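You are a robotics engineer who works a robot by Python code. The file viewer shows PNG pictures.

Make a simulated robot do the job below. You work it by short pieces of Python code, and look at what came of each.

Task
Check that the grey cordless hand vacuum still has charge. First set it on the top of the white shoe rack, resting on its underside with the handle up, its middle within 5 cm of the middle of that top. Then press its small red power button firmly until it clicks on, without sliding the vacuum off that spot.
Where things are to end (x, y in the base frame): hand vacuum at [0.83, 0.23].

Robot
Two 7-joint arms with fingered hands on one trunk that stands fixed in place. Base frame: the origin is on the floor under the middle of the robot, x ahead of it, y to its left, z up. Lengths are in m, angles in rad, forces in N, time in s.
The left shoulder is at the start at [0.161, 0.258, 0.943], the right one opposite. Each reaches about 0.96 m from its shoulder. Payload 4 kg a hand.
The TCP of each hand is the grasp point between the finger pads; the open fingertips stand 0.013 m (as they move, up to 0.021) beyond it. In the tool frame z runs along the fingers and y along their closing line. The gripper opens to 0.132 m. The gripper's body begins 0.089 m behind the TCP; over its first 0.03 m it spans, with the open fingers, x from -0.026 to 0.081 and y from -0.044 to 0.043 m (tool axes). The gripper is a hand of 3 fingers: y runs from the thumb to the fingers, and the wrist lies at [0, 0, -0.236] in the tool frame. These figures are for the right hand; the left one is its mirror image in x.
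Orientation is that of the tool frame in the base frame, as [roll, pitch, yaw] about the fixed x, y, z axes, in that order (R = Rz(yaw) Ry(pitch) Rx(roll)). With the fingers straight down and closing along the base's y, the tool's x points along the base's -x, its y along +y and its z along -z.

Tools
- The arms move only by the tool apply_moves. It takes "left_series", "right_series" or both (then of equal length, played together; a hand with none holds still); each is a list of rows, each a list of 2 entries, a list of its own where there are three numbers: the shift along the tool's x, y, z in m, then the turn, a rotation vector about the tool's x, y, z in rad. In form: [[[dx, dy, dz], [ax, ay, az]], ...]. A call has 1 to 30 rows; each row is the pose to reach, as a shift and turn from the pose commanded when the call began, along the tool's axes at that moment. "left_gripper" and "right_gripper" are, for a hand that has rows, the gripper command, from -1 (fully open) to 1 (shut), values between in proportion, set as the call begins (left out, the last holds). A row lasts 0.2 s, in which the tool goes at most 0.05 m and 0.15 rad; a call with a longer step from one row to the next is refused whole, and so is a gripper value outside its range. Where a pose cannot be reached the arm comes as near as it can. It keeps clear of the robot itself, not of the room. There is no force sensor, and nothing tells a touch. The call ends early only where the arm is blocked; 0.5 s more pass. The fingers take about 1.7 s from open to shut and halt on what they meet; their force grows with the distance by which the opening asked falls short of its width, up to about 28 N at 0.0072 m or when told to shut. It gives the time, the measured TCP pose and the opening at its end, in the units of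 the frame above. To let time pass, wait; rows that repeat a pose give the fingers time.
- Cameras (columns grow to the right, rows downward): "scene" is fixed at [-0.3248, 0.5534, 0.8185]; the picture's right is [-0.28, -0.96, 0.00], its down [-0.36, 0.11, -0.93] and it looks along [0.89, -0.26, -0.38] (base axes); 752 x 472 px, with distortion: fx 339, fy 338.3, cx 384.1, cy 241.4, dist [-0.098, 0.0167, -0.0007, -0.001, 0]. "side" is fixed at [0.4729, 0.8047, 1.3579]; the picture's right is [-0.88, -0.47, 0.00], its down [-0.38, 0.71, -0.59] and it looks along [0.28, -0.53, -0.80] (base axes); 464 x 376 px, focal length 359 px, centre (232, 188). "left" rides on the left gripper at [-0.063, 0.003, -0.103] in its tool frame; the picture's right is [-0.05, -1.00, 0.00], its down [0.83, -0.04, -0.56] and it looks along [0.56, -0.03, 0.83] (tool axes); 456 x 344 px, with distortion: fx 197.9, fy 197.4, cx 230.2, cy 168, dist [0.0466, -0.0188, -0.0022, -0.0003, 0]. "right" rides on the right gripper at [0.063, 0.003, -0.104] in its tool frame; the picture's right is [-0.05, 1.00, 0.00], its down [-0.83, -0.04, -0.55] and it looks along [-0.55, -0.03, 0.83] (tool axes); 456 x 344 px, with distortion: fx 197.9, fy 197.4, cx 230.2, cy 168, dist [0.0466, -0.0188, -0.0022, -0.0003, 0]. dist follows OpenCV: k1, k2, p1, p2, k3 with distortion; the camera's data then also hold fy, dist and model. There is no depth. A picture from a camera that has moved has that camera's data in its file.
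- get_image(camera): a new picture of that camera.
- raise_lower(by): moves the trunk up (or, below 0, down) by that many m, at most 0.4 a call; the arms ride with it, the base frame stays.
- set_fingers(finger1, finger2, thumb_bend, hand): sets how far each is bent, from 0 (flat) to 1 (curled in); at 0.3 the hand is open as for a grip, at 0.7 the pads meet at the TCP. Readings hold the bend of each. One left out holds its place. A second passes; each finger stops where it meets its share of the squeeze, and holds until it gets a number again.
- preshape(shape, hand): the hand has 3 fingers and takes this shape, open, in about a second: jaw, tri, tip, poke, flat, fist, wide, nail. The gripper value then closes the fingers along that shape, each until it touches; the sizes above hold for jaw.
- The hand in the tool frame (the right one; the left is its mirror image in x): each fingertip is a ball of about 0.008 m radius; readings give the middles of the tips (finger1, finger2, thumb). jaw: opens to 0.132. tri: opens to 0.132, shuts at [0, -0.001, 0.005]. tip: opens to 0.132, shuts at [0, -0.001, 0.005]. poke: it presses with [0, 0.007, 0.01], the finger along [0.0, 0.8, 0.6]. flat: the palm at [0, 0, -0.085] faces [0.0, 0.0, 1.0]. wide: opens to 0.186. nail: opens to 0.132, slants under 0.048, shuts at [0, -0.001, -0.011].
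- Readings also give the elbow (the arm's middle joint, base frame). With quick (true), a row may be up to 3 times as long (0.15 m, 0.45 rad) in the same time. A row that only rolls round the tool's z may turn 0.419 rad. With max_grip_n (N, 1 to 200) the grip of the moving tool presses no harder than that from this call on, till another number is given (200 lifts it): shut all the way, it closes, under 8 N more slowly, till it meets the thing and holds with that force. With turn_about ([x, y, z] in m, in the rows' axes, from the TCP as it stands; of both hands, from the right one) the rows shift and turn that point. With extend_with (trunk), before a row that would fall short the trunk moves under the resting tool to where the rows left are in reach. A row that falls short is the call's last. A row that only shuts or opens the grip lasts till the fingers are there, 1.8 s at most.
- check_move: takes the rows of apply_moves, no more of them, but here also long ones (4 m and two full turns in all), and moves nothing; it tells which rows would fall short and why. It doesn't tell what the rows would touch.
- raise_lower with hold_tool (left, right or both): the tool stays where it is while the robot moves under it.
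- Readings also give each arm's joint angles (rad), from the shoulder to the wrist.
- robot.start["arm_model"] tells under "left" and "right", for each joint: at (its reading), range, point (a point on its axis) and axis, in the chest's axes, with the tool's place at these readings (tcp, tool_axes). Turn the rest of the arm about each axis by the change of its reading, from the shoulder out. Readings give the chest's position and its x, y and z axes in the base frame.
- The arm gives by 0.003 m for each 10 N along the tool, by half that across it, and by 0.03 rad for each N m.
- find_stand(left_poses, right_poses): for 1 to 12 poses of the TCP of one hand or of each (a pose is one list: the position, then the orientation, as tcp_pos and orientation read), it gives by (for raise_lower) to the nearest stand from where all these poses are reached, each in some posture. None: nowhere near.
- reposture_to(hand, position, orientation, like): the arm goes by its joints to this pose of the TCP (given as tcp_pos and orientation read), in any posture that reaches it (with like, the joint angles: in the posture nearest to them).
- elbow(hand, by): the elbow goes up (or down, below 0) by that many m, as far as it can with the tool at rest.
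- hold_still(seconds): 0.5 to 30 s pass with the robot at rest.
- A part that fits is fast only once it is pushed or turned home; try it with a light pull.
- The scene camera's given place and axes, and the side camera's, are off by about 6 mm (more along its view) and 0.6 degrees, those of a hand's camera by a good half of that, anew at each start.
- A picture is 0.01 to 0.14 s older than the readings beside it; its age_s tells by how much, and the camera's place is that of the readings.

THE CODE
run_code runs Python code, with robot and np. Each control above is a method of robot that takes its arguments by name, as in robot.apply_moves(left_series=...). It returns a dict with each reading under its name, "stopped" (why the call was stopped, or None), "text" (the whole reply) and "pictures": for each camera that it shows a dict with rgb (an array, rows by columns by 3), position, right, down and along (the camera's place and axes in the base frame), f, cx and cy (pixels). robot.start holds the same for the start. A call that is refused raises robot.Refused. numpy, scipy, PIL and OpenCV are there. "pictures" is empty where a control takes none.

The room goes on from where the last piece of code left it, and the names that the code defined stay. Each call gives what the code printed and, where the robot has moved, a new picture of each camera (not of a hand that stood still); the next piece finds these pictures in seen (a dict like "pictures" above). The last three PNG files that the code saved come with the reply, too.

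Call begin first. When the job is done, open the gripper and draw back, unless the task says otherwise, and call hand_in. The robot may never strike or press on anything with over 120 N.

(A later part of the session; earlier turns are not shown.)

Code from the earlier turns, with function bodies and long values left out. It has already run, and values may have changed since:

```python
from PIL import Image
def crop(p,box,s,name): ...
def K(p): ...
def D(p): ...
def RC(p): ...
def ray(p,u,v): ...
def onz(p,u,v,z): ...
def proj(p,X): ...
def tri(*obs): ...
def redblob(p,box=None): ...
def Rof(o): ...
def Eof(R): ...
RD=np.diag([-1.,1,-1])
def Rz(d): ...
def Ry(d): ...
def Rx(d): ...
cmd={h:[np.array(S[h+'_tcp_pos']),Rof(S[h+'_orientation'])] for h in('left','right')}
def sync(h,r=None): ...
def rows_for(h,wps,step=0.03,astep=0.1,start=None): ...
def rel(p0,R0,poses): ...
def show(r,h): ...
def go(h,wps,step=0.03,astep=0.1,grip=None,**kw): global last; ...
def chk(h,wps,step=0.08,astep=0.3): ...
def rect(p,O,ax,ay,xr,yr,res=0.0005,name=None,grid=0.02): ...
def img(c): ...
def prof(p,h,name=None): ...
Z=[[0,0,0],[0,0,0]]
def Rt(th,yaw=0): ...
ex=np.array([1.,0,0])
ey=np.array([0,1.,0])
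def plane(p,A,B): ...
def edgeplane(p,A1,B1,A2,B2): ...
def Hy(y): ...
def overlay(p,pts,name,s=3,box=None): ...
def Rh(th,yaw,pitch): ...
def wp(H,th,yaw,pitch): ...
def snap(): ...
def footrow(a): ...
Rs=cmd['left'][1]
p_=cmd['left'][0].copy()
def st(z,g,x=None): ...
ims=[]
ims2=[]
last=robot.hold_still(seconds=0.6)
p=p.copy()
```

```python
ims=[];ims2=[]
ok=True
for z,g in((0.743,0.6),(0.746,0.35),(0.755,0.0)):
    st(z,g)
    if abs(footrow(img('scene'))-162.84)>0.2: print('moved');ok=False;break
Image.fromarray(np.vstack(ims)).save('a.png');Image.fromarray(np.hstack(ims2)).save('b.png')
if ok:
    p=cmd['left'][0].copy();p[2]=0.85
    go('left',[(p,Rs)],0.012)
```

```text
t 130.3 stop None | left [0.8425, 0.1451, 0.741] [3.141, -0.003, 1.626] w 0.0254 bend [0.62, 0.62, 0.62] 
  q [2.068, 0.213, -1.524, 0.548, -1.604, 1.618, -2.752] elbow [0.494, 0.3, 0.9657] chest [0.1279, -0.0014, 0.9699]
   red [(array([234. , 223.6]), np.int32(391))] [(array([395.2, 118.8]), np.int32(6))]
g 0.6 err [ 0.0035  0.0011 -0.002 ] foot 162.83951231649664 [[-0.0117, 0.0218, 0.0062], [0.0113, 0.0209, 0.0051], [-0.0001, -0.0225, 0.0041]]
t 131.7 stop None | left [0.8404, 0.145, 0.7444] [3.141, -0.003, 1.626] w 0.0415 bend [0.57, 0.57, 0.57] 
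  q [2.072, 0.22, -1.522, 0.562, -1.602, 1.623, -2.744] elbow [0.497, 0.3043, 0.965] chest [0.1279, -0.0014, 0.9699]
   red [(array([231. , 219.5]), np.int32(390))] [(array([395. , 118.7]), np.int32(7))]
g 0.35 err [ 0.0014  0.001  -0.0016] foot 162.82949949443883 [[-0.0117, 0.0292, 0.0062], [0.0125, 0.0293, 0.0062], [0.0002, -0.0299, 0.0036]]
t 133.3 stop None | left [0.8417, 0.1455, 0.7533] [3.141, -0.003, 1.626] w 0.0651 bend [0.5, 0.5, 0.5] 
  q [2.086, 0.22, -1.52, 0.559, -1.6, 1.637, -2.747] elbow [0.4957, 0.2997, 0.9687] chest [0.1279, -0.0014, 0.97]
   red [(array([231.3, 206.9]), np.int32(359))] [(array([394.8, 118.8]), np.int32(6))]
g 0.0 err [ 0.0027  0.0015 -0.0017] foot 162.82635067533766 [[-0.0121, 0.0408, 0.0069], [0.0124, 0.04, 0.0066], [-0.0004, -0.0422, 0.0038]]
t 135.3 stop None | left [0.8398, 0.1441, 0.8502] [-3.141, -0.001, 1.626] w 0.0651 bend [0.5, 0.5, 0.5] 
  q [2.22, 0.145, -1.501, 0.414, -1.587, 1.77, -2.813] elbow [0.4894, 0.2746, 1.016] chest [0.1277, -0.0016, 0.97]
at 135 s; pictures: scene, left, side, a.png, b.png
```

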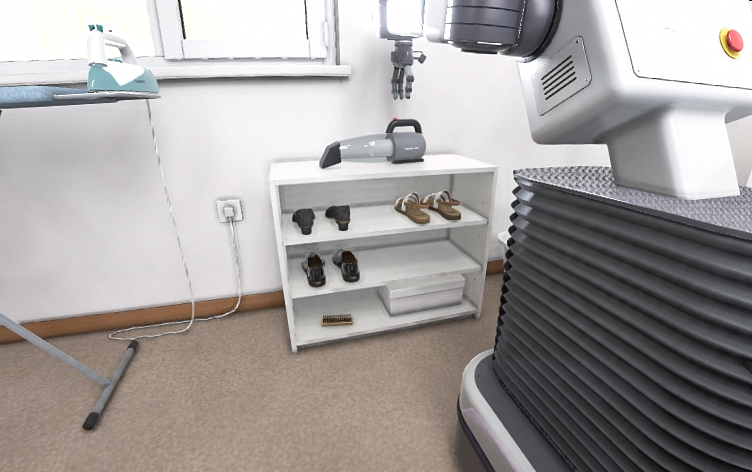

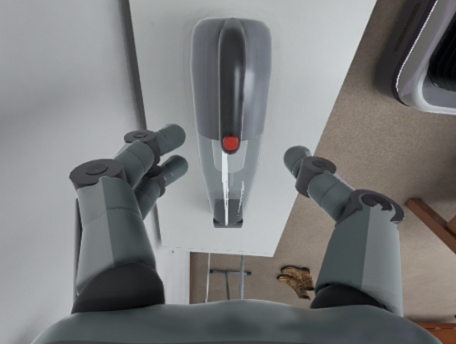

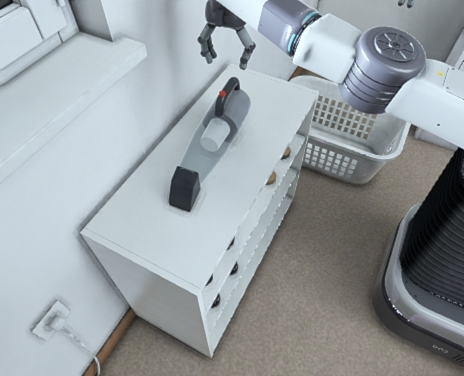

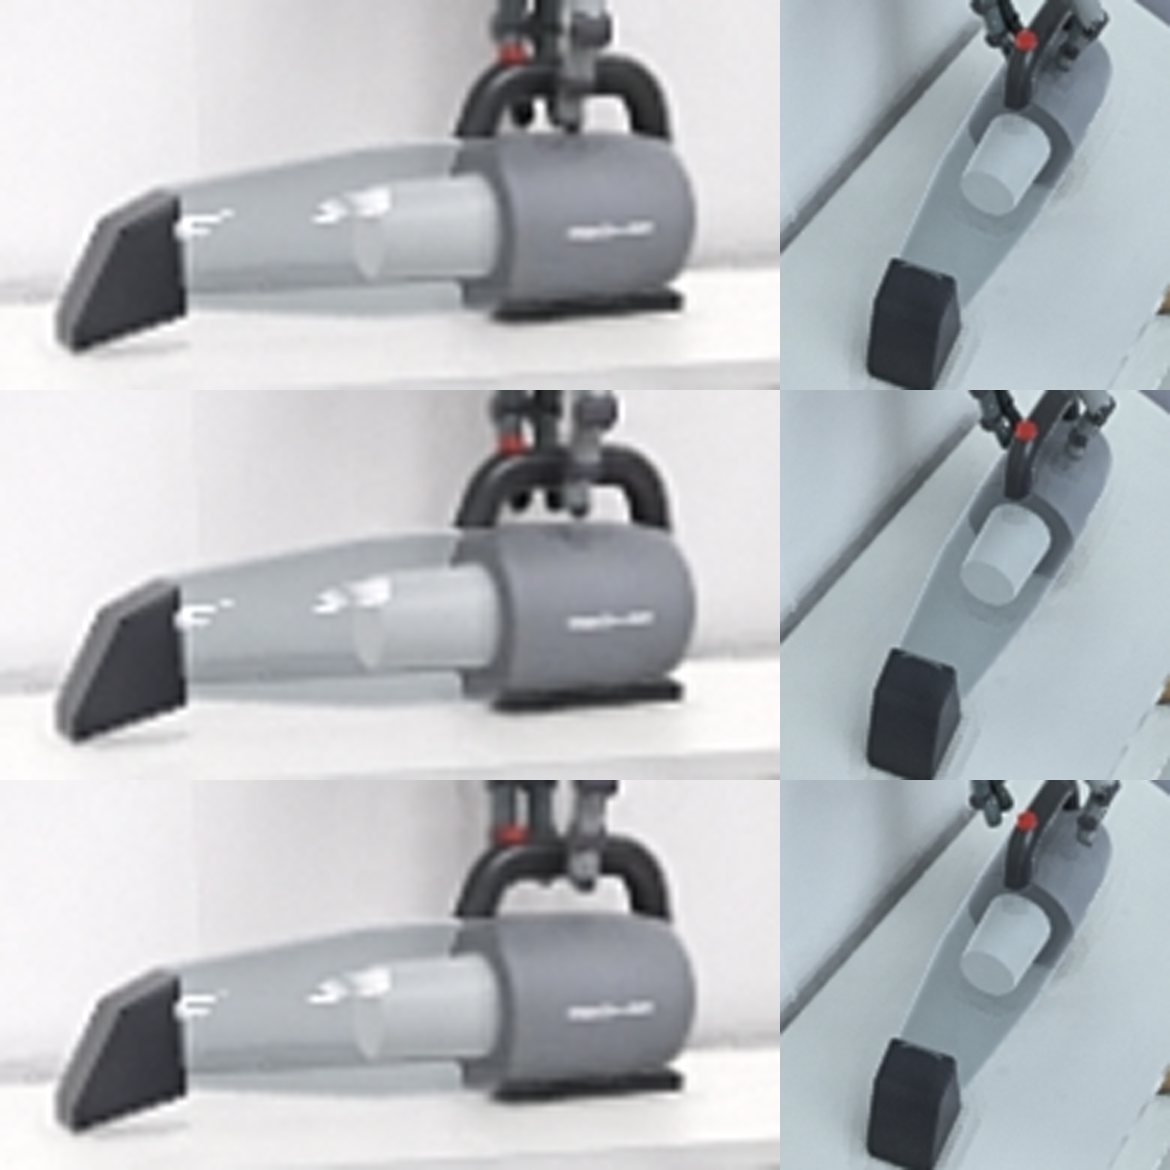

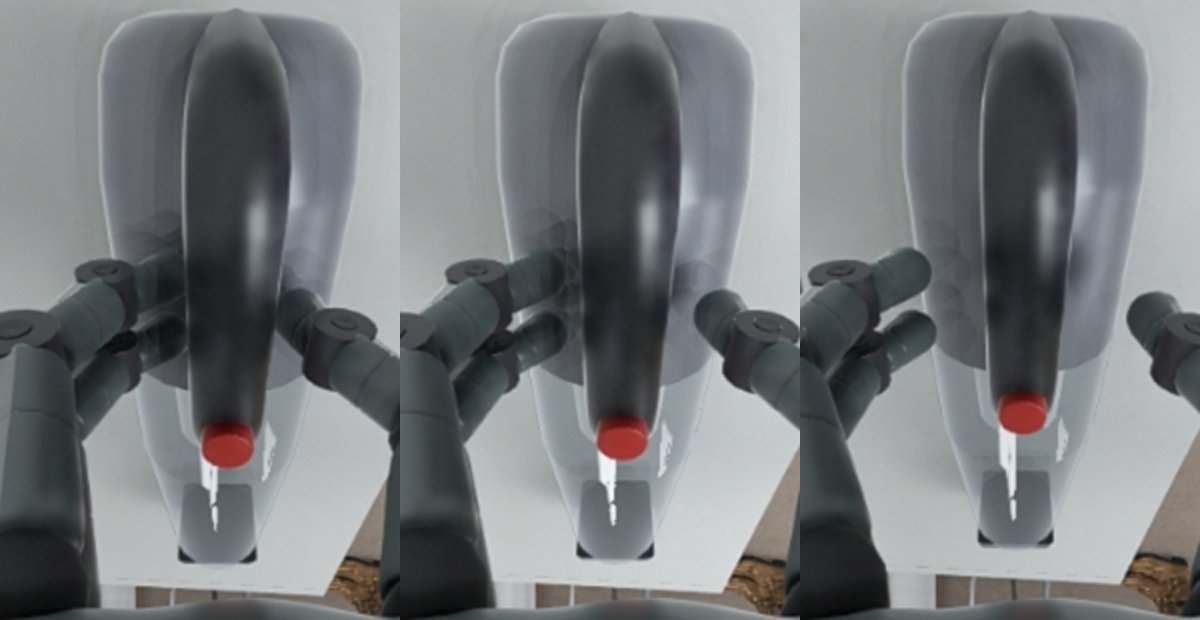

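```python
U1=img('left');sA=img('side');cA=img('scene')
go('left',[([0.74,0.16,0.85],Rh(25,3,0))],0.015,0.07)
U2=img('left')
r1,r2=redblob(U1),redblob(U2);print(r1,r2,redblob(sA),redblob(cA))
Bt,e=tri((U1,*r1[0][0]),(U2,*r2[0][0]));print('button',Bt,e)
print('nozzle (side cam)',onz(sA,169.5,205,0.625),onz(sA,190,211.5,0.625))
rect(U1,[0,0,0.675],ey,-ex,(0.0,0.5),(-0.95,-0.72),0.0005,'a.png',0.02)
rect(U2,[0.84,0,0],ey,[0,0,1],(0.04,0.3),(0.66,0.80),0.00025,'b.png',0.01)
last=robot.preshape(shape='poke',hand='left');print(last['text'])
crop(img('left'),(0,0,456,344),2.5,'c.png')
```

```text
t 137.7 stop None | left [0.7422, 0.1597, 0.8498] [2.706, 0.005, 1.627] w 0.0651 bend [0.5, 0.5, 0.5] 
  q [2.243, 0.726, -1.508, 1.588, -1.759, 1.494, -2.225] elbow [0.4256, 0.4603, 1.0148] chest [0.1268, -0.0007, 0.9715]
[(array([230.2, 142.5]), np.int32(178)), (array([428.7, 325.9]), np.int32(28)), (array([444.5, 327. ]), np.int32(4)), (array([446.1, 335.3]), np.int32(266))] [(array([183. , 109.2]), np.int32(155))] [(array([221.8,  93.4]), np.int32(25))] [(array([733.3,  41.4]), np.int32(202)), (array([395. , 119.2]), np.int32(4))]
button [0.8377 0.1748 0.7638] [0.0002, 0.0002]
nozzle (side cam) [0.83823228 0.44300166 0.625     ] [0.78368969 0.43555993 0.625     ]
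time: 139.3
left_tcp_pos: [0.7421, 0.1595, 0.8498]
left_orientation: [2.706, 0.005, 1.627]
left_width: 0.0
left_shape: poke
left_bend: [0.73, 0.73, 1.0]
left_fingertips: [[-0.0121, 0.0154, -0.0179], [0.0113, 0.0161, -0.0179], [0.0003, 0.0276, -0.0129]]
left_joint angles: [2.243, 0.728, -1.508, 1.588, -1.759, 1.494, -2.225]
left_elbow: [0.4256, 0.4603, 1.0148]
right_tcp_pos: [0.5175, -0.3011, 0.8996]
right_orientation: [3.141, -0.003, -3.141]
right_width: 0.132
right_shape: jaw
right_bend: [0.3, 0.3, 0.3]
right_fingertips: [[0.0109, 0.0739, 0.005], [-0.0126, 0.0737, 0.0054], [-0.0003, -0.0749, 0.0045]]
right_joint angles: [2.285, 1.23, -1.361, 1.957, -1.316, 1.944, 2.354]
right_elbow: [0.2956, -0.5692, 0.9959]
trunk travel left (down, up): [-0.032, 0.429]
chest position: [0.1267, -0.0007, 0.9715]
chest axes: [[0.8913, 0.0003, -0.4534], [0.0, 1.0, 0.0006], [0.4534, -0.0006, 0.8913]]
at 139 s; pictures: scene, left, side, a.png, b.png, c.png
```

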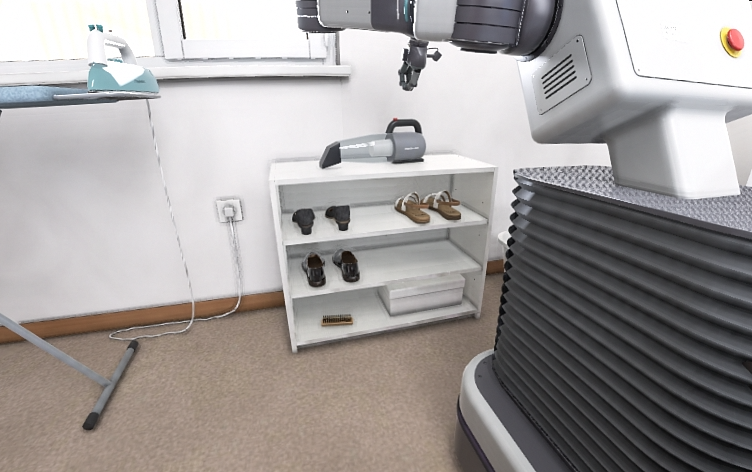

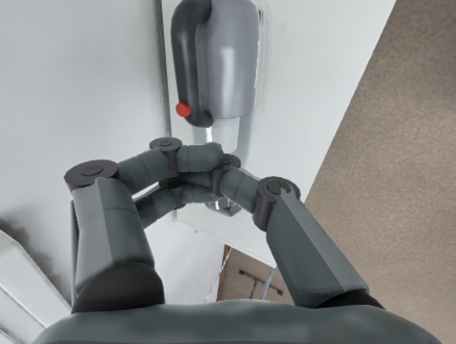

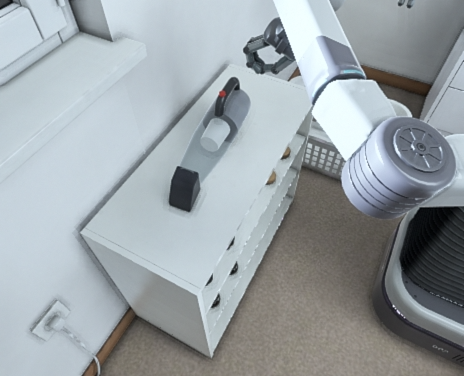

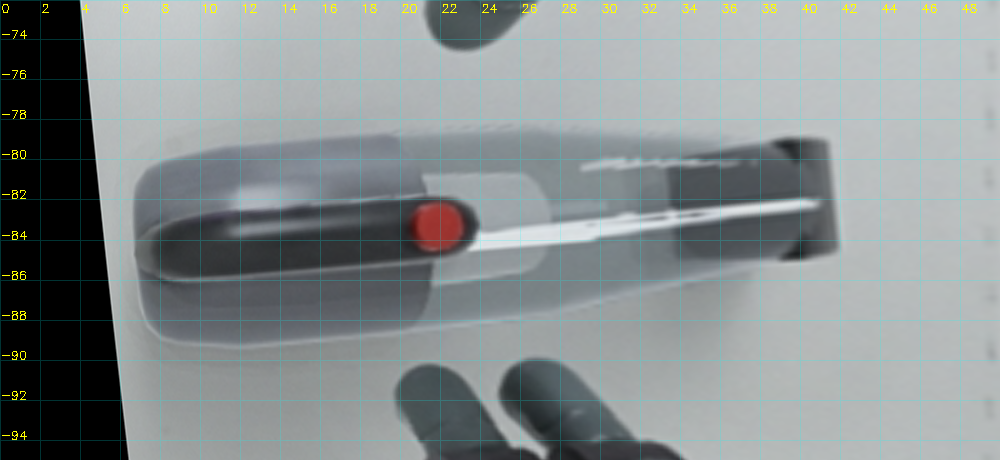

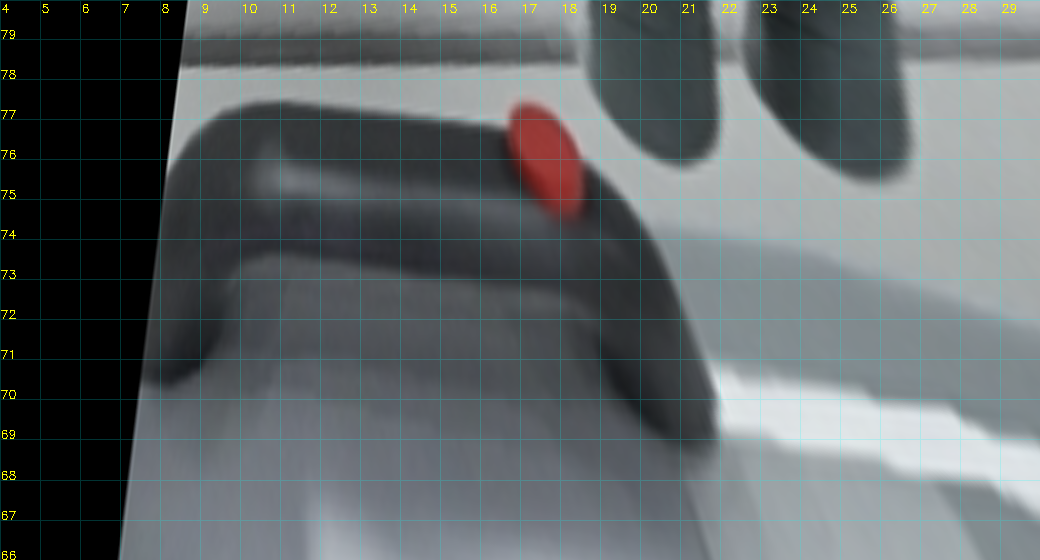

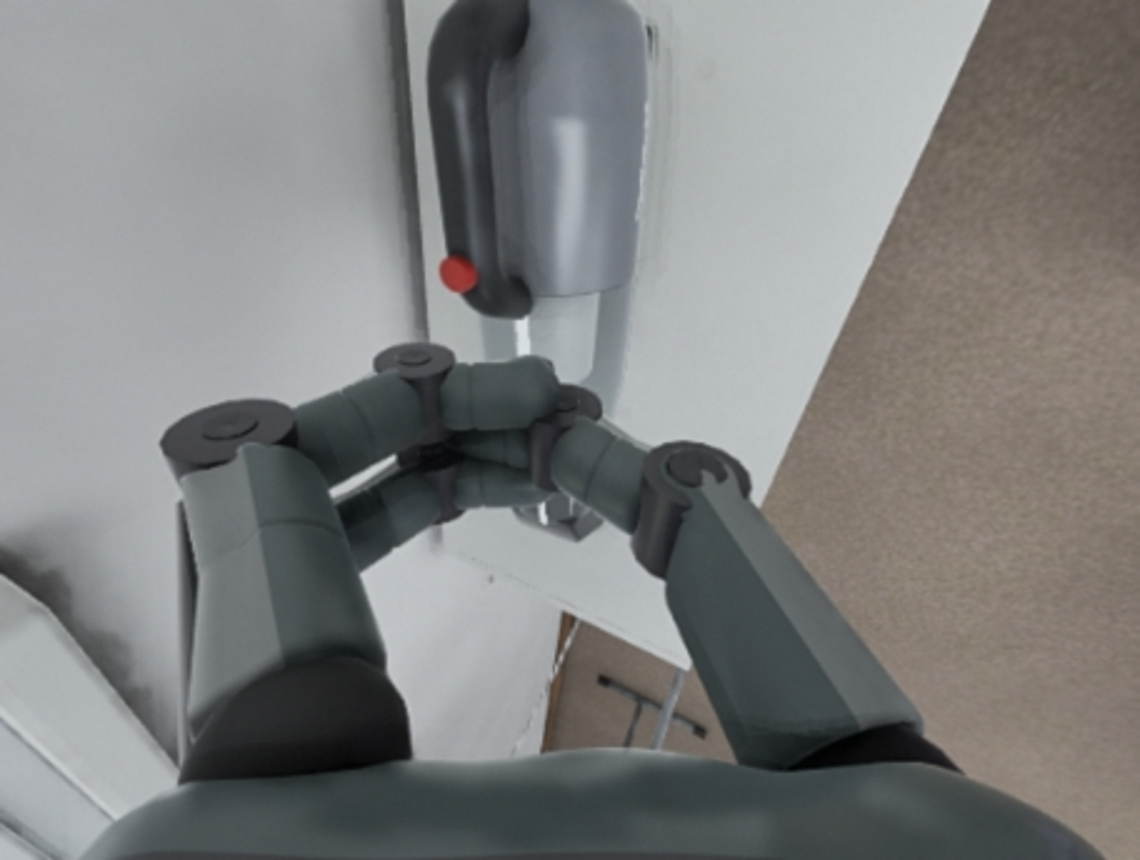

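```python
last=robot.hold_still(seconds=1.5);print(last['left_fingertips'],last['left_bend'],last['left_width'])
crop(img('left'),(0,0,456,344),2.5,'c.png')
crop(img('side'),(220,0,330,100),8,'b.png')
```

```text
[[-0.0113, 0.0152, -0.0201], [0.0119, 0.0157, -0.0211], [0.0004, 0.0278, -0.0174]] [0.73, 0.73, 1.0] 0.0
at 141 s; pictures: scene, side, c.png, b.png
```

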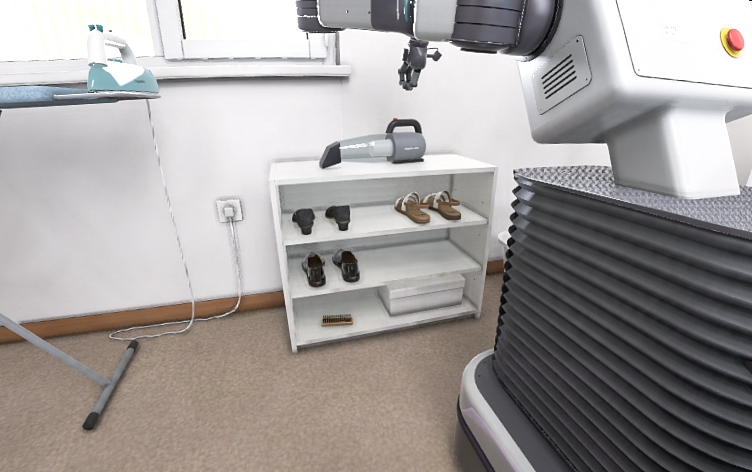

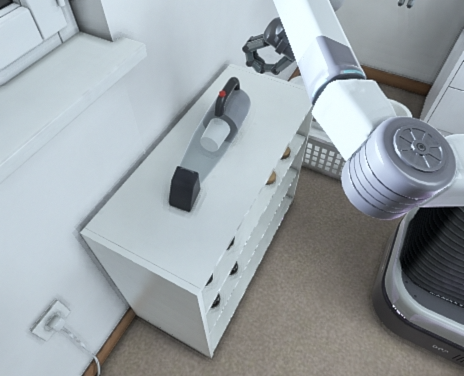

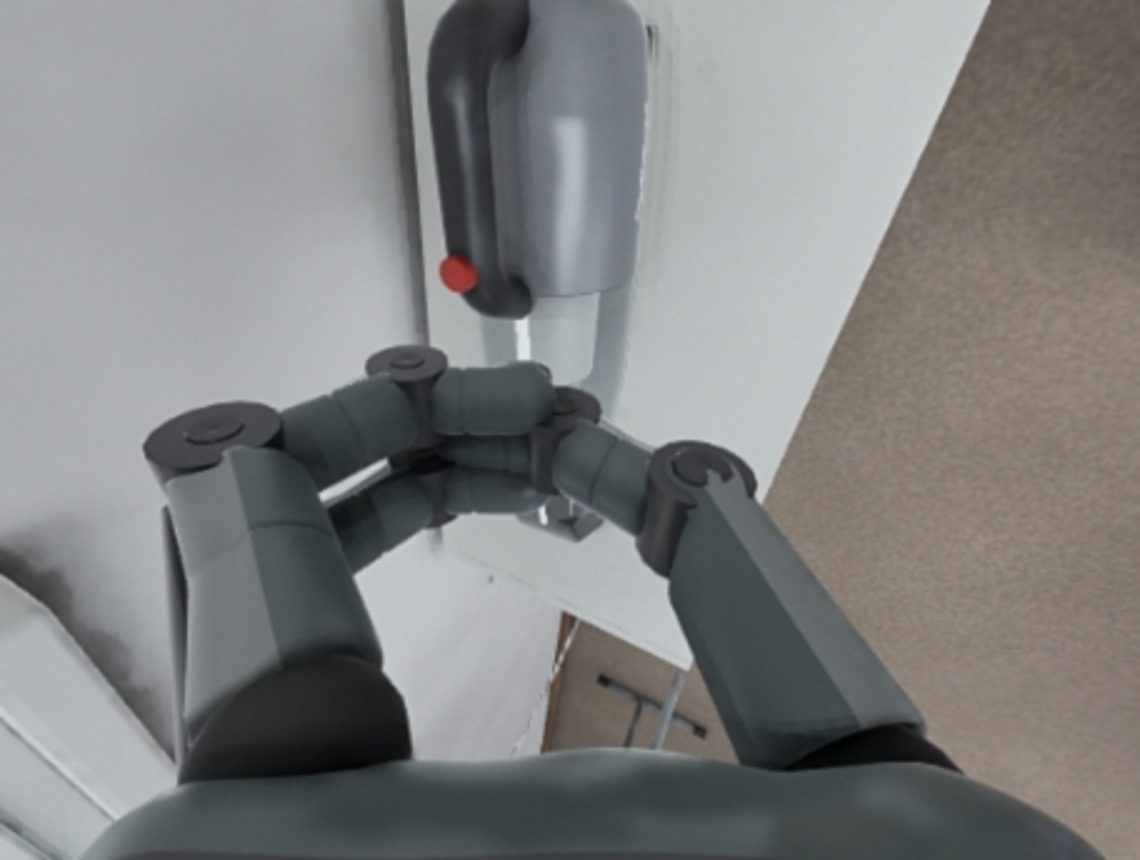

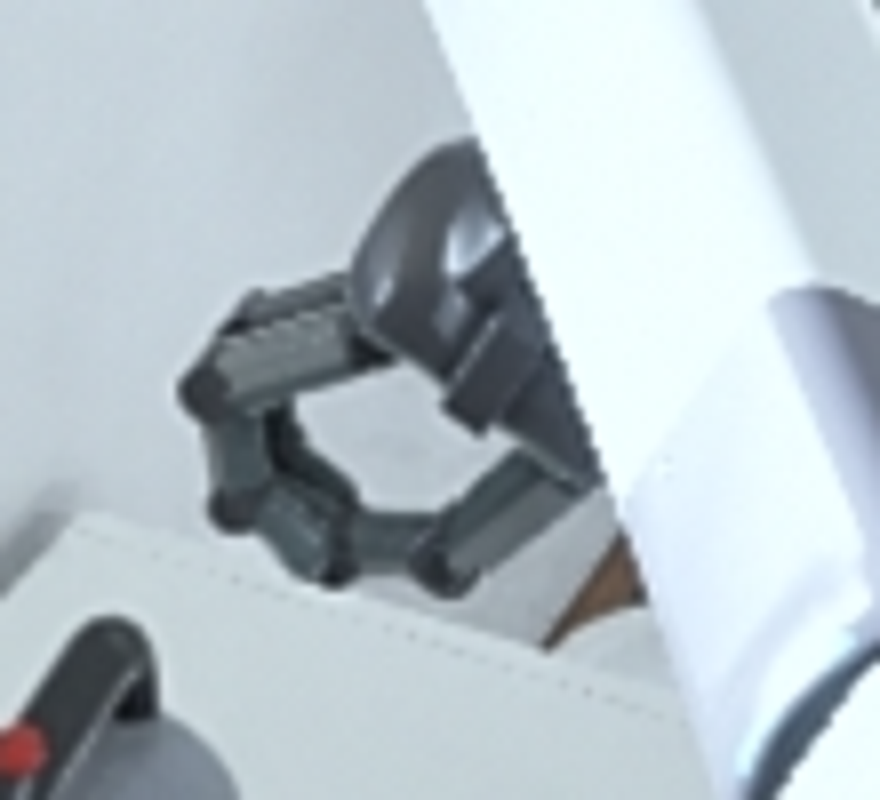

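```python
last=robot.preshape(shape='jaw',hand='left');print(last['left_fingertips'],last['left_bend'],last['left_width'])
last=robot.apply_moves(left_series=[Z]*3,left_gripper=-1);print(last['left_fingertips'],last['left_bend'],last['left_width'])
last=robot.preshape(shape='poke',hand='left');print(last['left_fingertips'],last['left_bend'],last['left_width'])
last=robot.hold_still(seconds=1.5);print(last['left_fingertips'],last['left_bend'],last['left_width'])
crop(img('left'),(0,0,456,344),2.5,'c.png')
crop(img('side'),(220,0,330,100),8,'b.png')
```

```text
[[-0.0125, 0.0706, 0.0061], [0.0115, 0.0715, 0.0065], [-0.0004, -0.0697, 0.0055]] [0.33, 0.31, 0.32] 0.1296
[[-0.0119, 0.074, 0.0052], [0.0127, 0.0747, 0.0056], [0.0002, -0.0747, 0.0043]] [0.3, 0.3, 0.29] 0.1322
[[-0.0121, 0.014, -0.0191], [0.0118, 0.0151, -0.0194], [-0.0001, 0.027, -0.0136]] [0.74, 0.73, 1.0] 0.0
[[-0.011, 0.016, -0.021], [0.0117, 0.0153, -0.0219], [-0.0007, 0.0283, -0.0166]] [0.74, 0.73, 1.0] 0.0
at 146 s; pictures: scene, side, c.png, b.png
```

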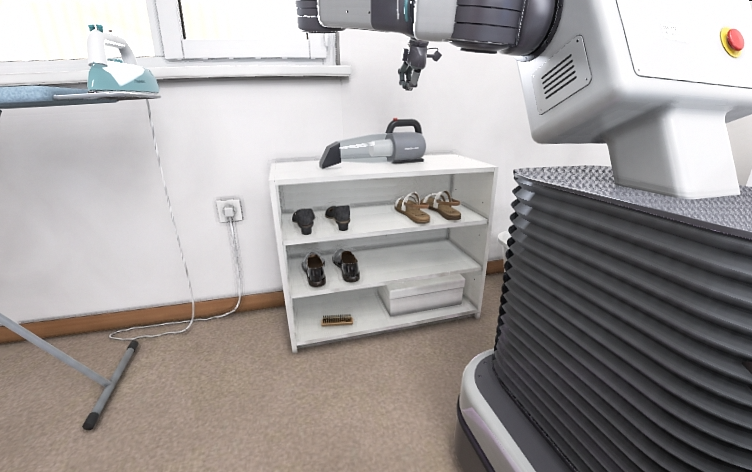

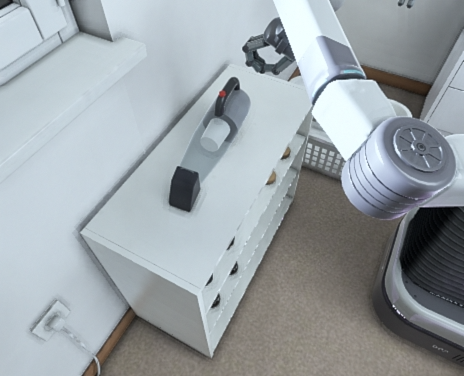

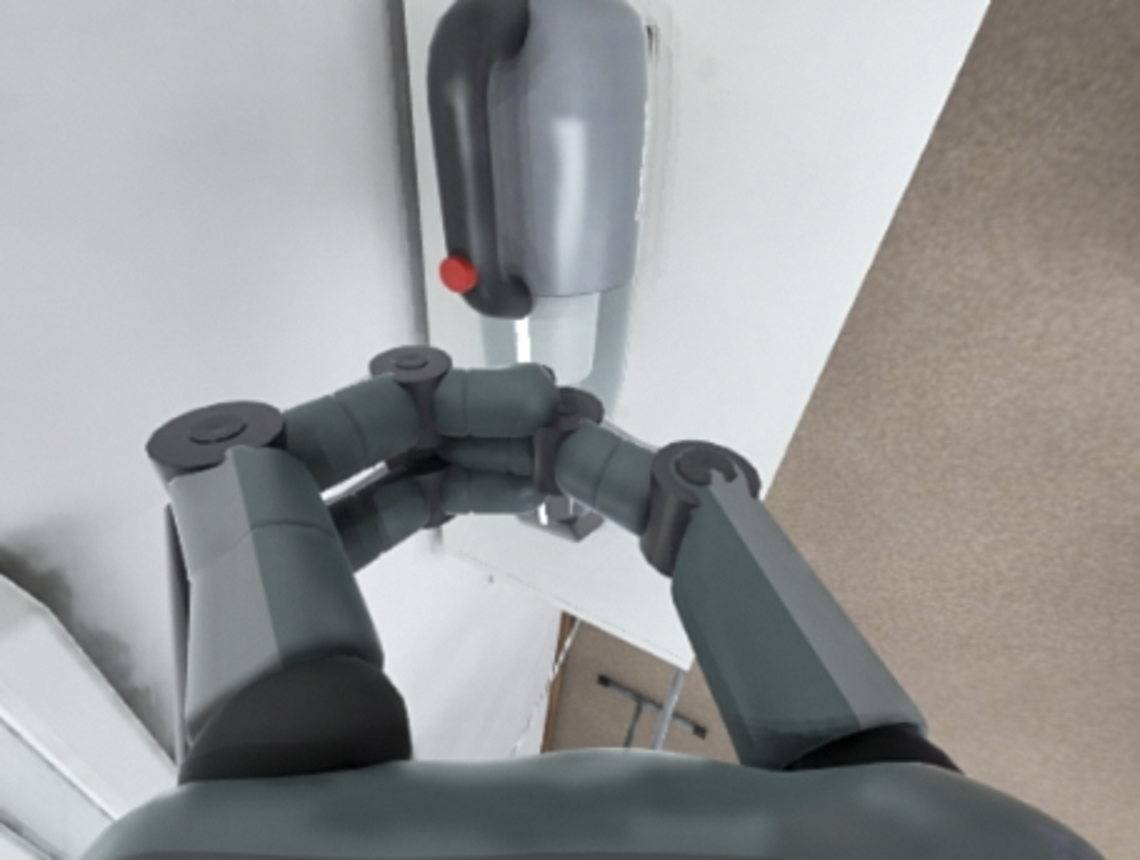

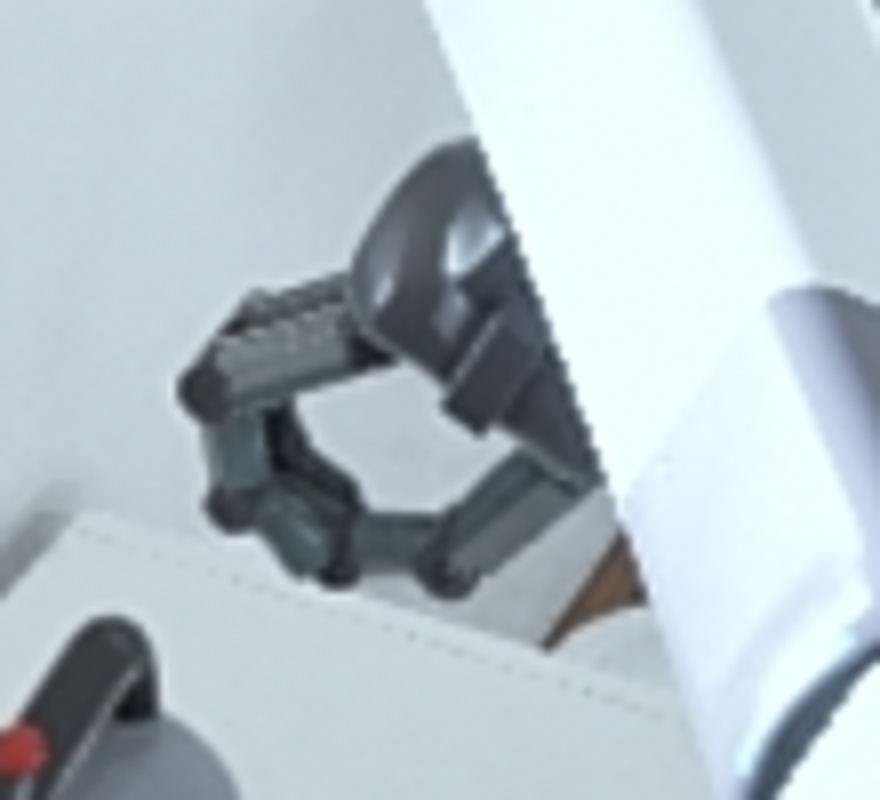

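```python
last=robot.preshape(shape='jaw',hand='left')
last=robot.apply_moves(left_series=[Z]*3,left_gripper=-1)
last=robot.set_fingers(finger1=0.3,finger2=0.3,thumb_bend=0.6,hand='left')
last=robot.hold_still(seconds=1.0);print(last['left_fingertips'],last['left_bend'])
print('forearm cap when TCP was (0.831,0.146,0.739):',onz(sA,192,22,0.975))
print('sill corner',tri((sA,145,45),(cA,351,66)))
Rq=Rz(0)@Ry(-3)@Rx(4)@RD;print(Rq.round(3))
tip=np.array(last['left_fingertips'][2])
def tcp_for(c,Rm): return np.array(c)-Rm@tip
print(tcp_for([0.8377,0.1748,0.775],Rq), 'wrist',tcp_for([0.8377,0.1748,0.775],Rq)-Rq[:,2]*0.236)
chk('left',[([0.74,0.18,0.86],Rq),(tcp_for([0.8377,0.1748,0.83],Rq),Rq),(tcp_for([0.8377,0.1748,0.755],Rq),Rq)],0.03,0.15);
```

```text
[[-0.012, 0.0739, 0.0053], [0.0114, 0.0747, 0.0058], [-0.0002, -0.0275, 0.0055]] [0.3, 0.3, 0.42]
forearm cap when TCP was (0.831,0.146,0.739): [0.87243589 0.22310087 0.975     ]
sill corner (array([0.9371, 0.3022, 0.9491]), [0.0004, 0.0004])
[[-0.999 -0.004  0.052]
 [ 0.     0.998  0.07 ]
 [-0.052  0.07  -0.996]]
[0.83711273 0.20184935 0.78238429] wrist [0.82479153 0.18538682 1.01748676]
18 every row is in reach
left fingertips at the last pose, as now bent (base frame): [[0.851, 0.276, 0.763], [0.827, 0.276, 0.76], [0.839, 0.175, 0.755]]
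at 149 s; pictures: scene, left, side
```

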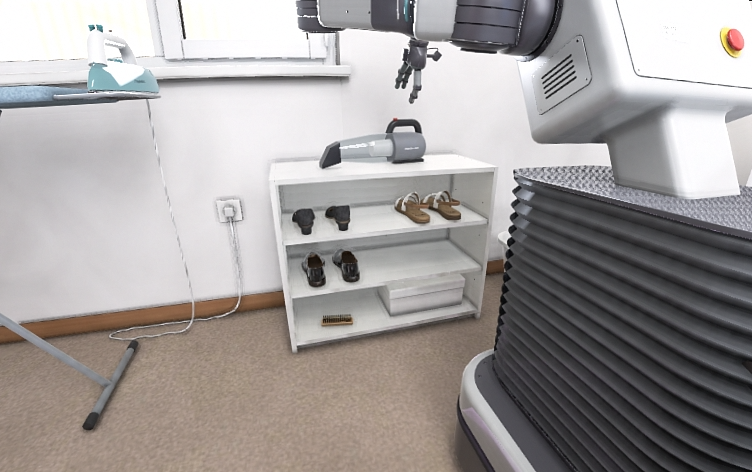

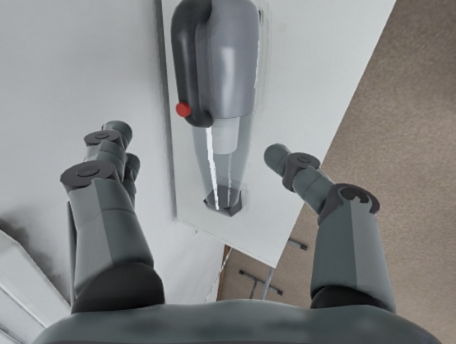

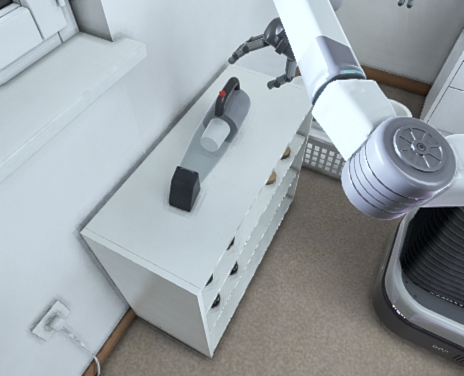

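```python
go('left',[([0.74,0.18,0.86],Rq)],0.015,0.12)
U3=img('left')
go('left',[(tcp_for([0.8377,0.1748,0.85],Rq),Rq),(tcp_for([0.8377,0.1748,0.81],Rq),Rq)],0.012,0.1)
U4=img('left');print(last['left_fingertips'])
r3,r4=redblob(U3),redblob(U4);print(r3,r4)
def tipw(): return np.array(last['left_tcp_pos'])+Rof(last['left_orientation'])@np.array(last['left_fingertips'][2])
print('tip',tipw())
overlay(U4,[(tipw(),0.008),(Bt,0.008)],'a.png',5,(180,40,380,240))
crop(img('side'),(170,20,280,130),8,'b.png')
```

```text
t 152.6 stop None | left [0.7434, 0.1808, 0.8583] [3.073, 0.053, -3.139] w 0.0841 bend [0.3, 0.3, 0.61] 
  q [2.251, 0.562, -1.503, 1.197, -1.559, 1.796, -0.932] elbow [0.4549, 0.4131, 1.0174] chest [0.1294, -0.0013, 0.9679]
t 155.6 stop None | left [0.8382, 0.2025, 0.8174] [3.074, 0.052, -3.139] w 0.0841 bend [0.3, 0.3, 0.61] 
  q [2.194, 0.344, -1.539, 0.686, -1.63, 1.702, -1.234] elbow [0.4852, 0.3441, 1.0018] chest [0.1297, -0.0014, 0.9678]
[[-0.012, 0.0739, 0.0053], [0.0114, 0.0747, 0.0058], [0.0003, -0.0254, 0.0037]]
[(array([260.4,   1.7]), np.int32(67)), (array([  2. , 326.7]), np.int32(18))] [(array([274.7, 132.5]), np.int32(256)), (array([  4.7, 335.2]), np.int32(136))]
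tip [0.8382465  0.17740794 0.81198462]
at 156 s; pictures: scene, left, side, a.png, b.png
```

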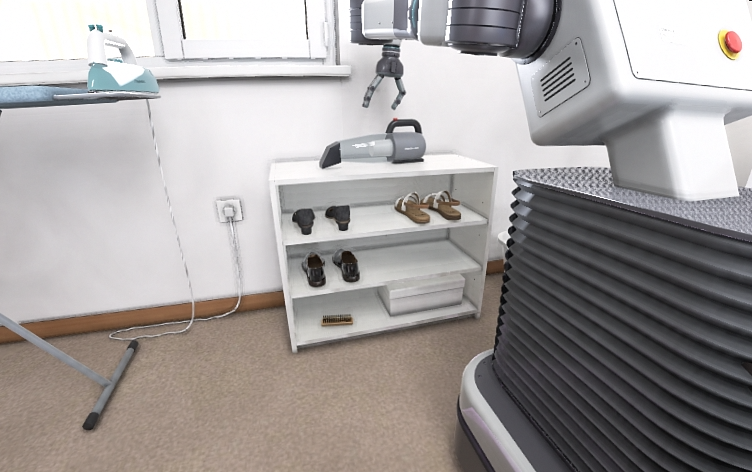

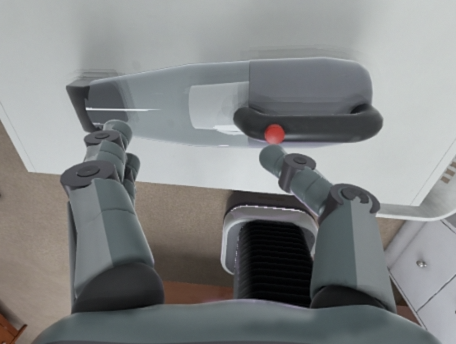

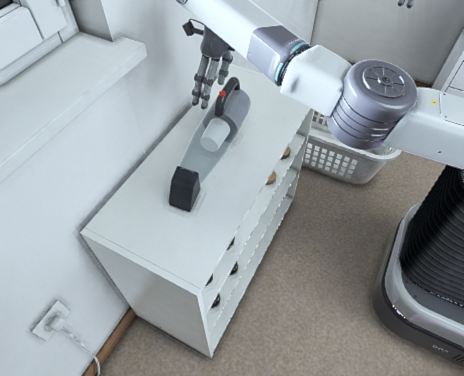

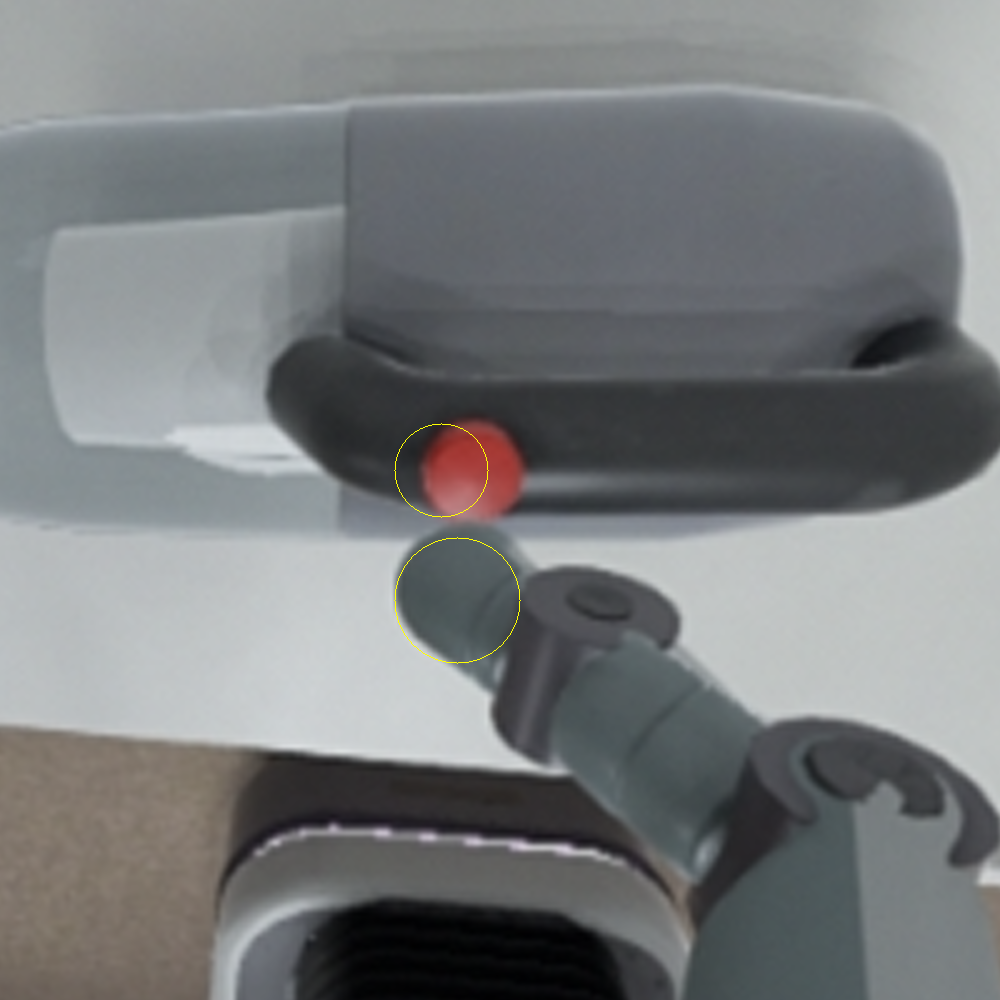

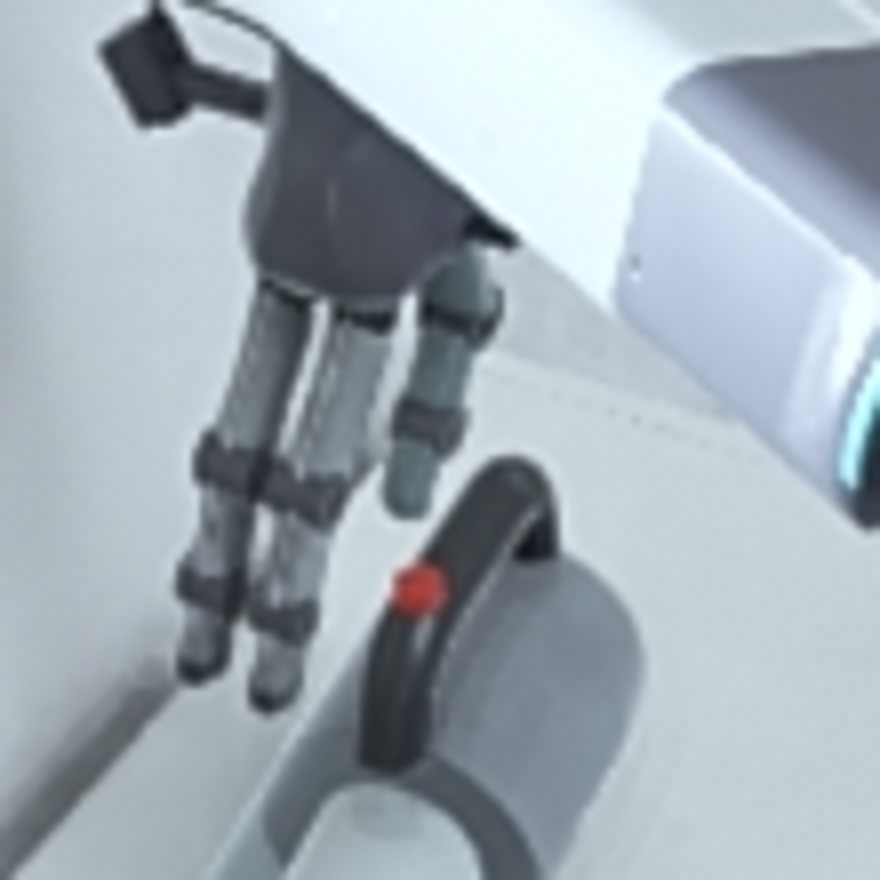

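```python
o1,o2,o4=(U1,230.2,142.5),(U2,183.0,109.2),(U4,274.7,132.5)
print(tri(o1,o2,o4),tri(o1,o4),tri(o2,o4))
B2,_=tri(o1,o2,o4)
def tip_to(c,step=0.004):
    global last
    p=cmd['left'][0]+(np.array(c)-tipw()); go('left',[(p,cmd['left'][1])],step); print('tip',tipw().round(4))
tip_to([B2[0],B2[1],0.792])
U5=img('left');r5=redblob(U5);print(r5)
overlay(U5,[(tipw(),0.008),(B2,0.008)],'a.png',8,(230,100,340,210))
crop(img('side'),(195,65,250,120),14,'b.png')
crop(img('scene'),(370,90,430,140),14,'c.png')
```

```text
(array([0.838 , 0.1724, 0.766 ]), [0.0011, 0.0024, 0.0033]) (array([0.8395, 0.1709, 0.7697]), [0.0017, 0.0017]) (array([0.8381, 0.1719, 0.7652]), [0.0028, 0.0028])
t 157.3 stop None | left [0.8402, 0.1967, 0.7967] [3.074, 0.052, -3.139] w 0.0841 bend [0.3, 0.3, 0.61] 
  q [2.164, 0.342, -1.543, 0.7, -1.634, 1.674, -1.218] elbow [0.4869, 0.3452, 0.9944] chest [0.1296, -0.0015, 0.9679]
tip [0.8402 0.1716 0.7913]
[(array([269.1, 139.2]), np.int32(190)), (array([  3.6, 335.1]), np.int32(137)), (array([ 11.9, 334.8]), np.int32(9))]
at 157 s; pictures: scene, left, side, a.png, b.png, c.png
```

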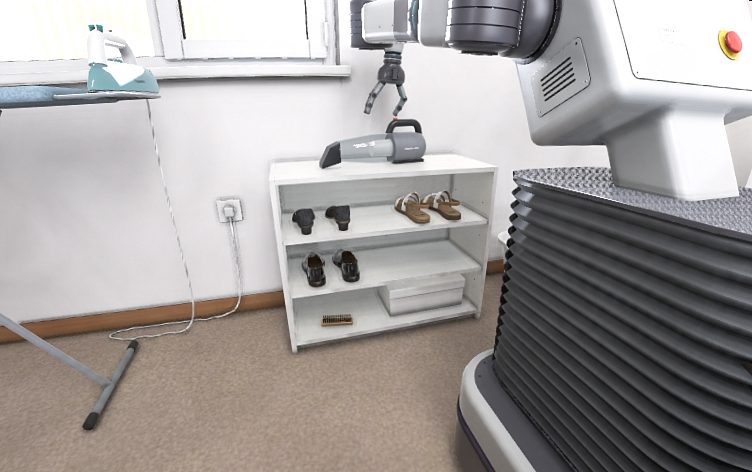

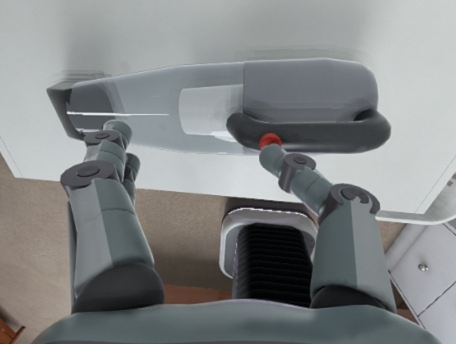

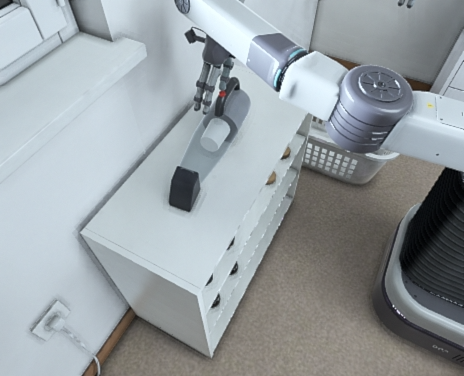

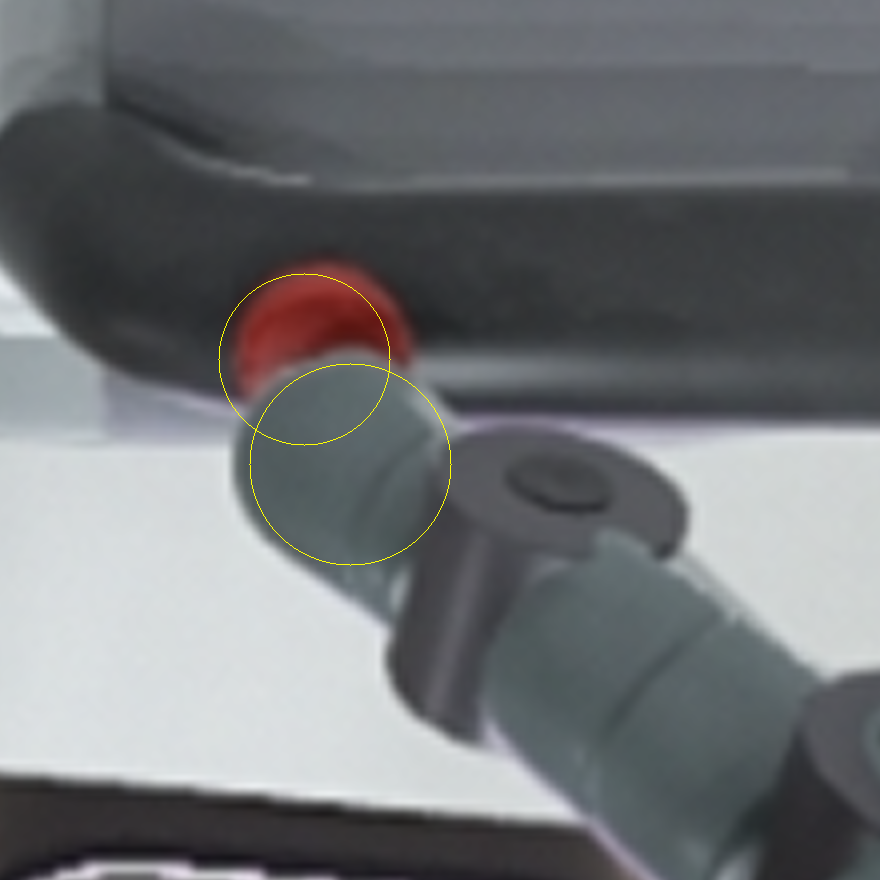

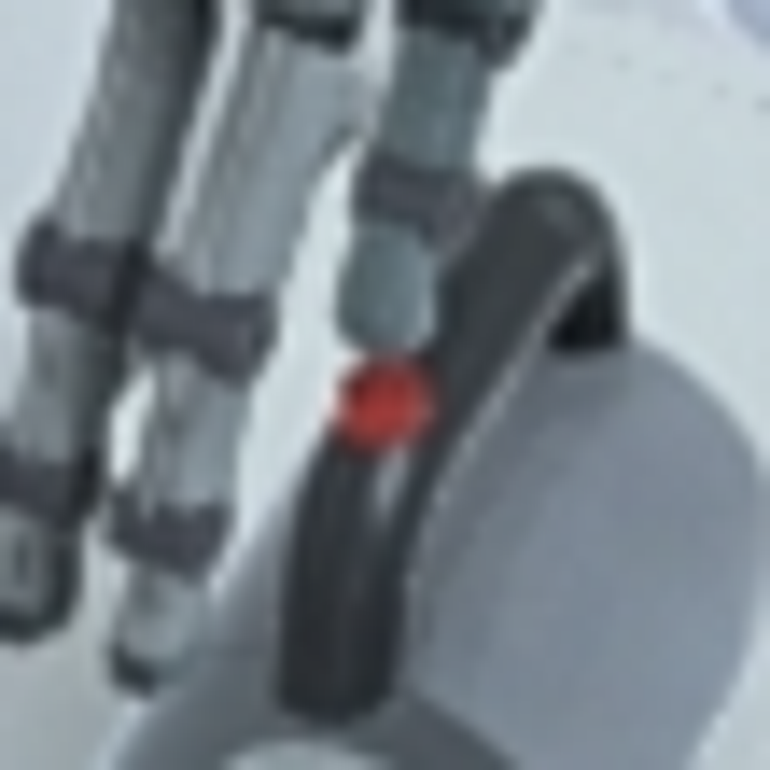

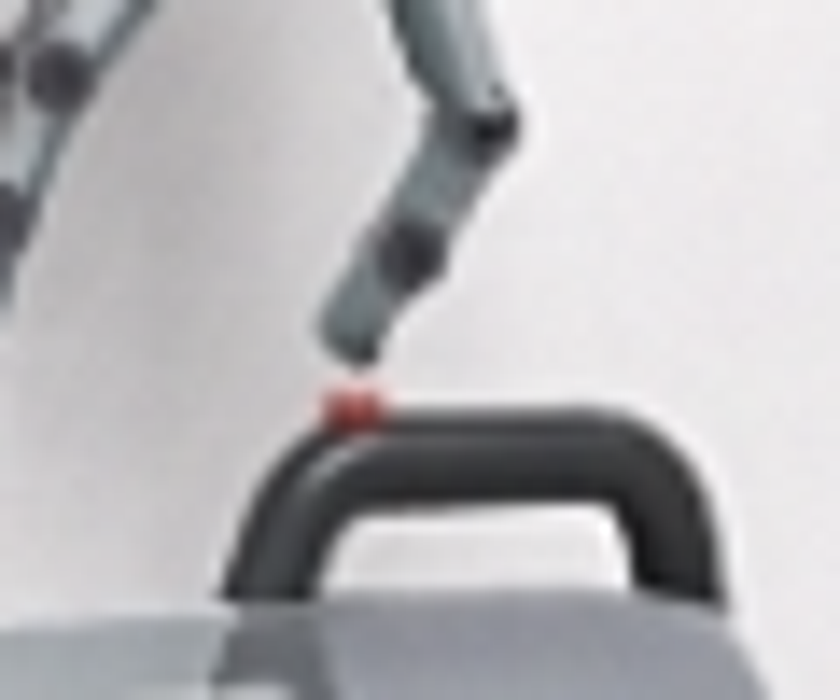

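```python
Phover=cmd['left'][0].copy()
go('left',[(Phover+[0,0,0.02],Rq)],0.005)
sync('right')
Rw=Rz(15)@Ry(-45)@RD;print(Rw.round(2))
path=[([0.62,-0.05,0.85],Rz(10)@Ry(-35)@RD),([0.70,0.08,0.79],Rw),([0.755,0.115,0.762],Rw)]
r=chk('right',path,0.04,0.15)
if 'every row' in r['text']:
    go('right',path[:2],0.02,0.08);show(last,'left')
```

```text
t 159.2 stop None | left [0.8379, 0.1972, 0.8166] [3.073, 0.055, -3.14] w 0.0841 bend [0.3, 0.3, 0.61] 
  q [2.192, 0.339, -1.538, 0.691, -1.63, 1.702, -1.223] elbow [0.483, 0.3411, 1.0043] chest [0.1296, -0.0014, 0.9678]
[[-0.68 -0.26  0.68]
 [-0.18  0.97  0.18]
 [-0.71  0.   -0.71]]
14 every row is in reach
right fingertips at the last pose, as now bent (base frame): [[0.733, 0.185, 0.751], [0.749, 0.19, 0.768], [0.779, 0.043, 0.761]]
t 164.3 stop None | right [0.702, 0.0796, 0.7915] [-3.137, 0.789, -2.875] w 0.132 bend [0.3, 0.3, 0.3] 
  q [2.138, 0.316, -1.553, 1.721, -2.21, 1.302, 2.808] elbow [0.4878, -0.3347, 0.9878] chest [0.1273, 0.0007, 0.971]
t 164.3 stop None | left [0.8393, 0.198, 0.8161] [3.073, 0.052, -3.141] w 0.0841 bend [0.3, 0.3, 0.61] 
  q [2.183, 0.337, -1.543, 0.686, -1.627, 1.695, -1.225] elbow [0.4826, 0.3416, 1.0061] chest [0.1273, 0.0007, 0.971]
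at 164 s; pictures: scene, right, left, side
```

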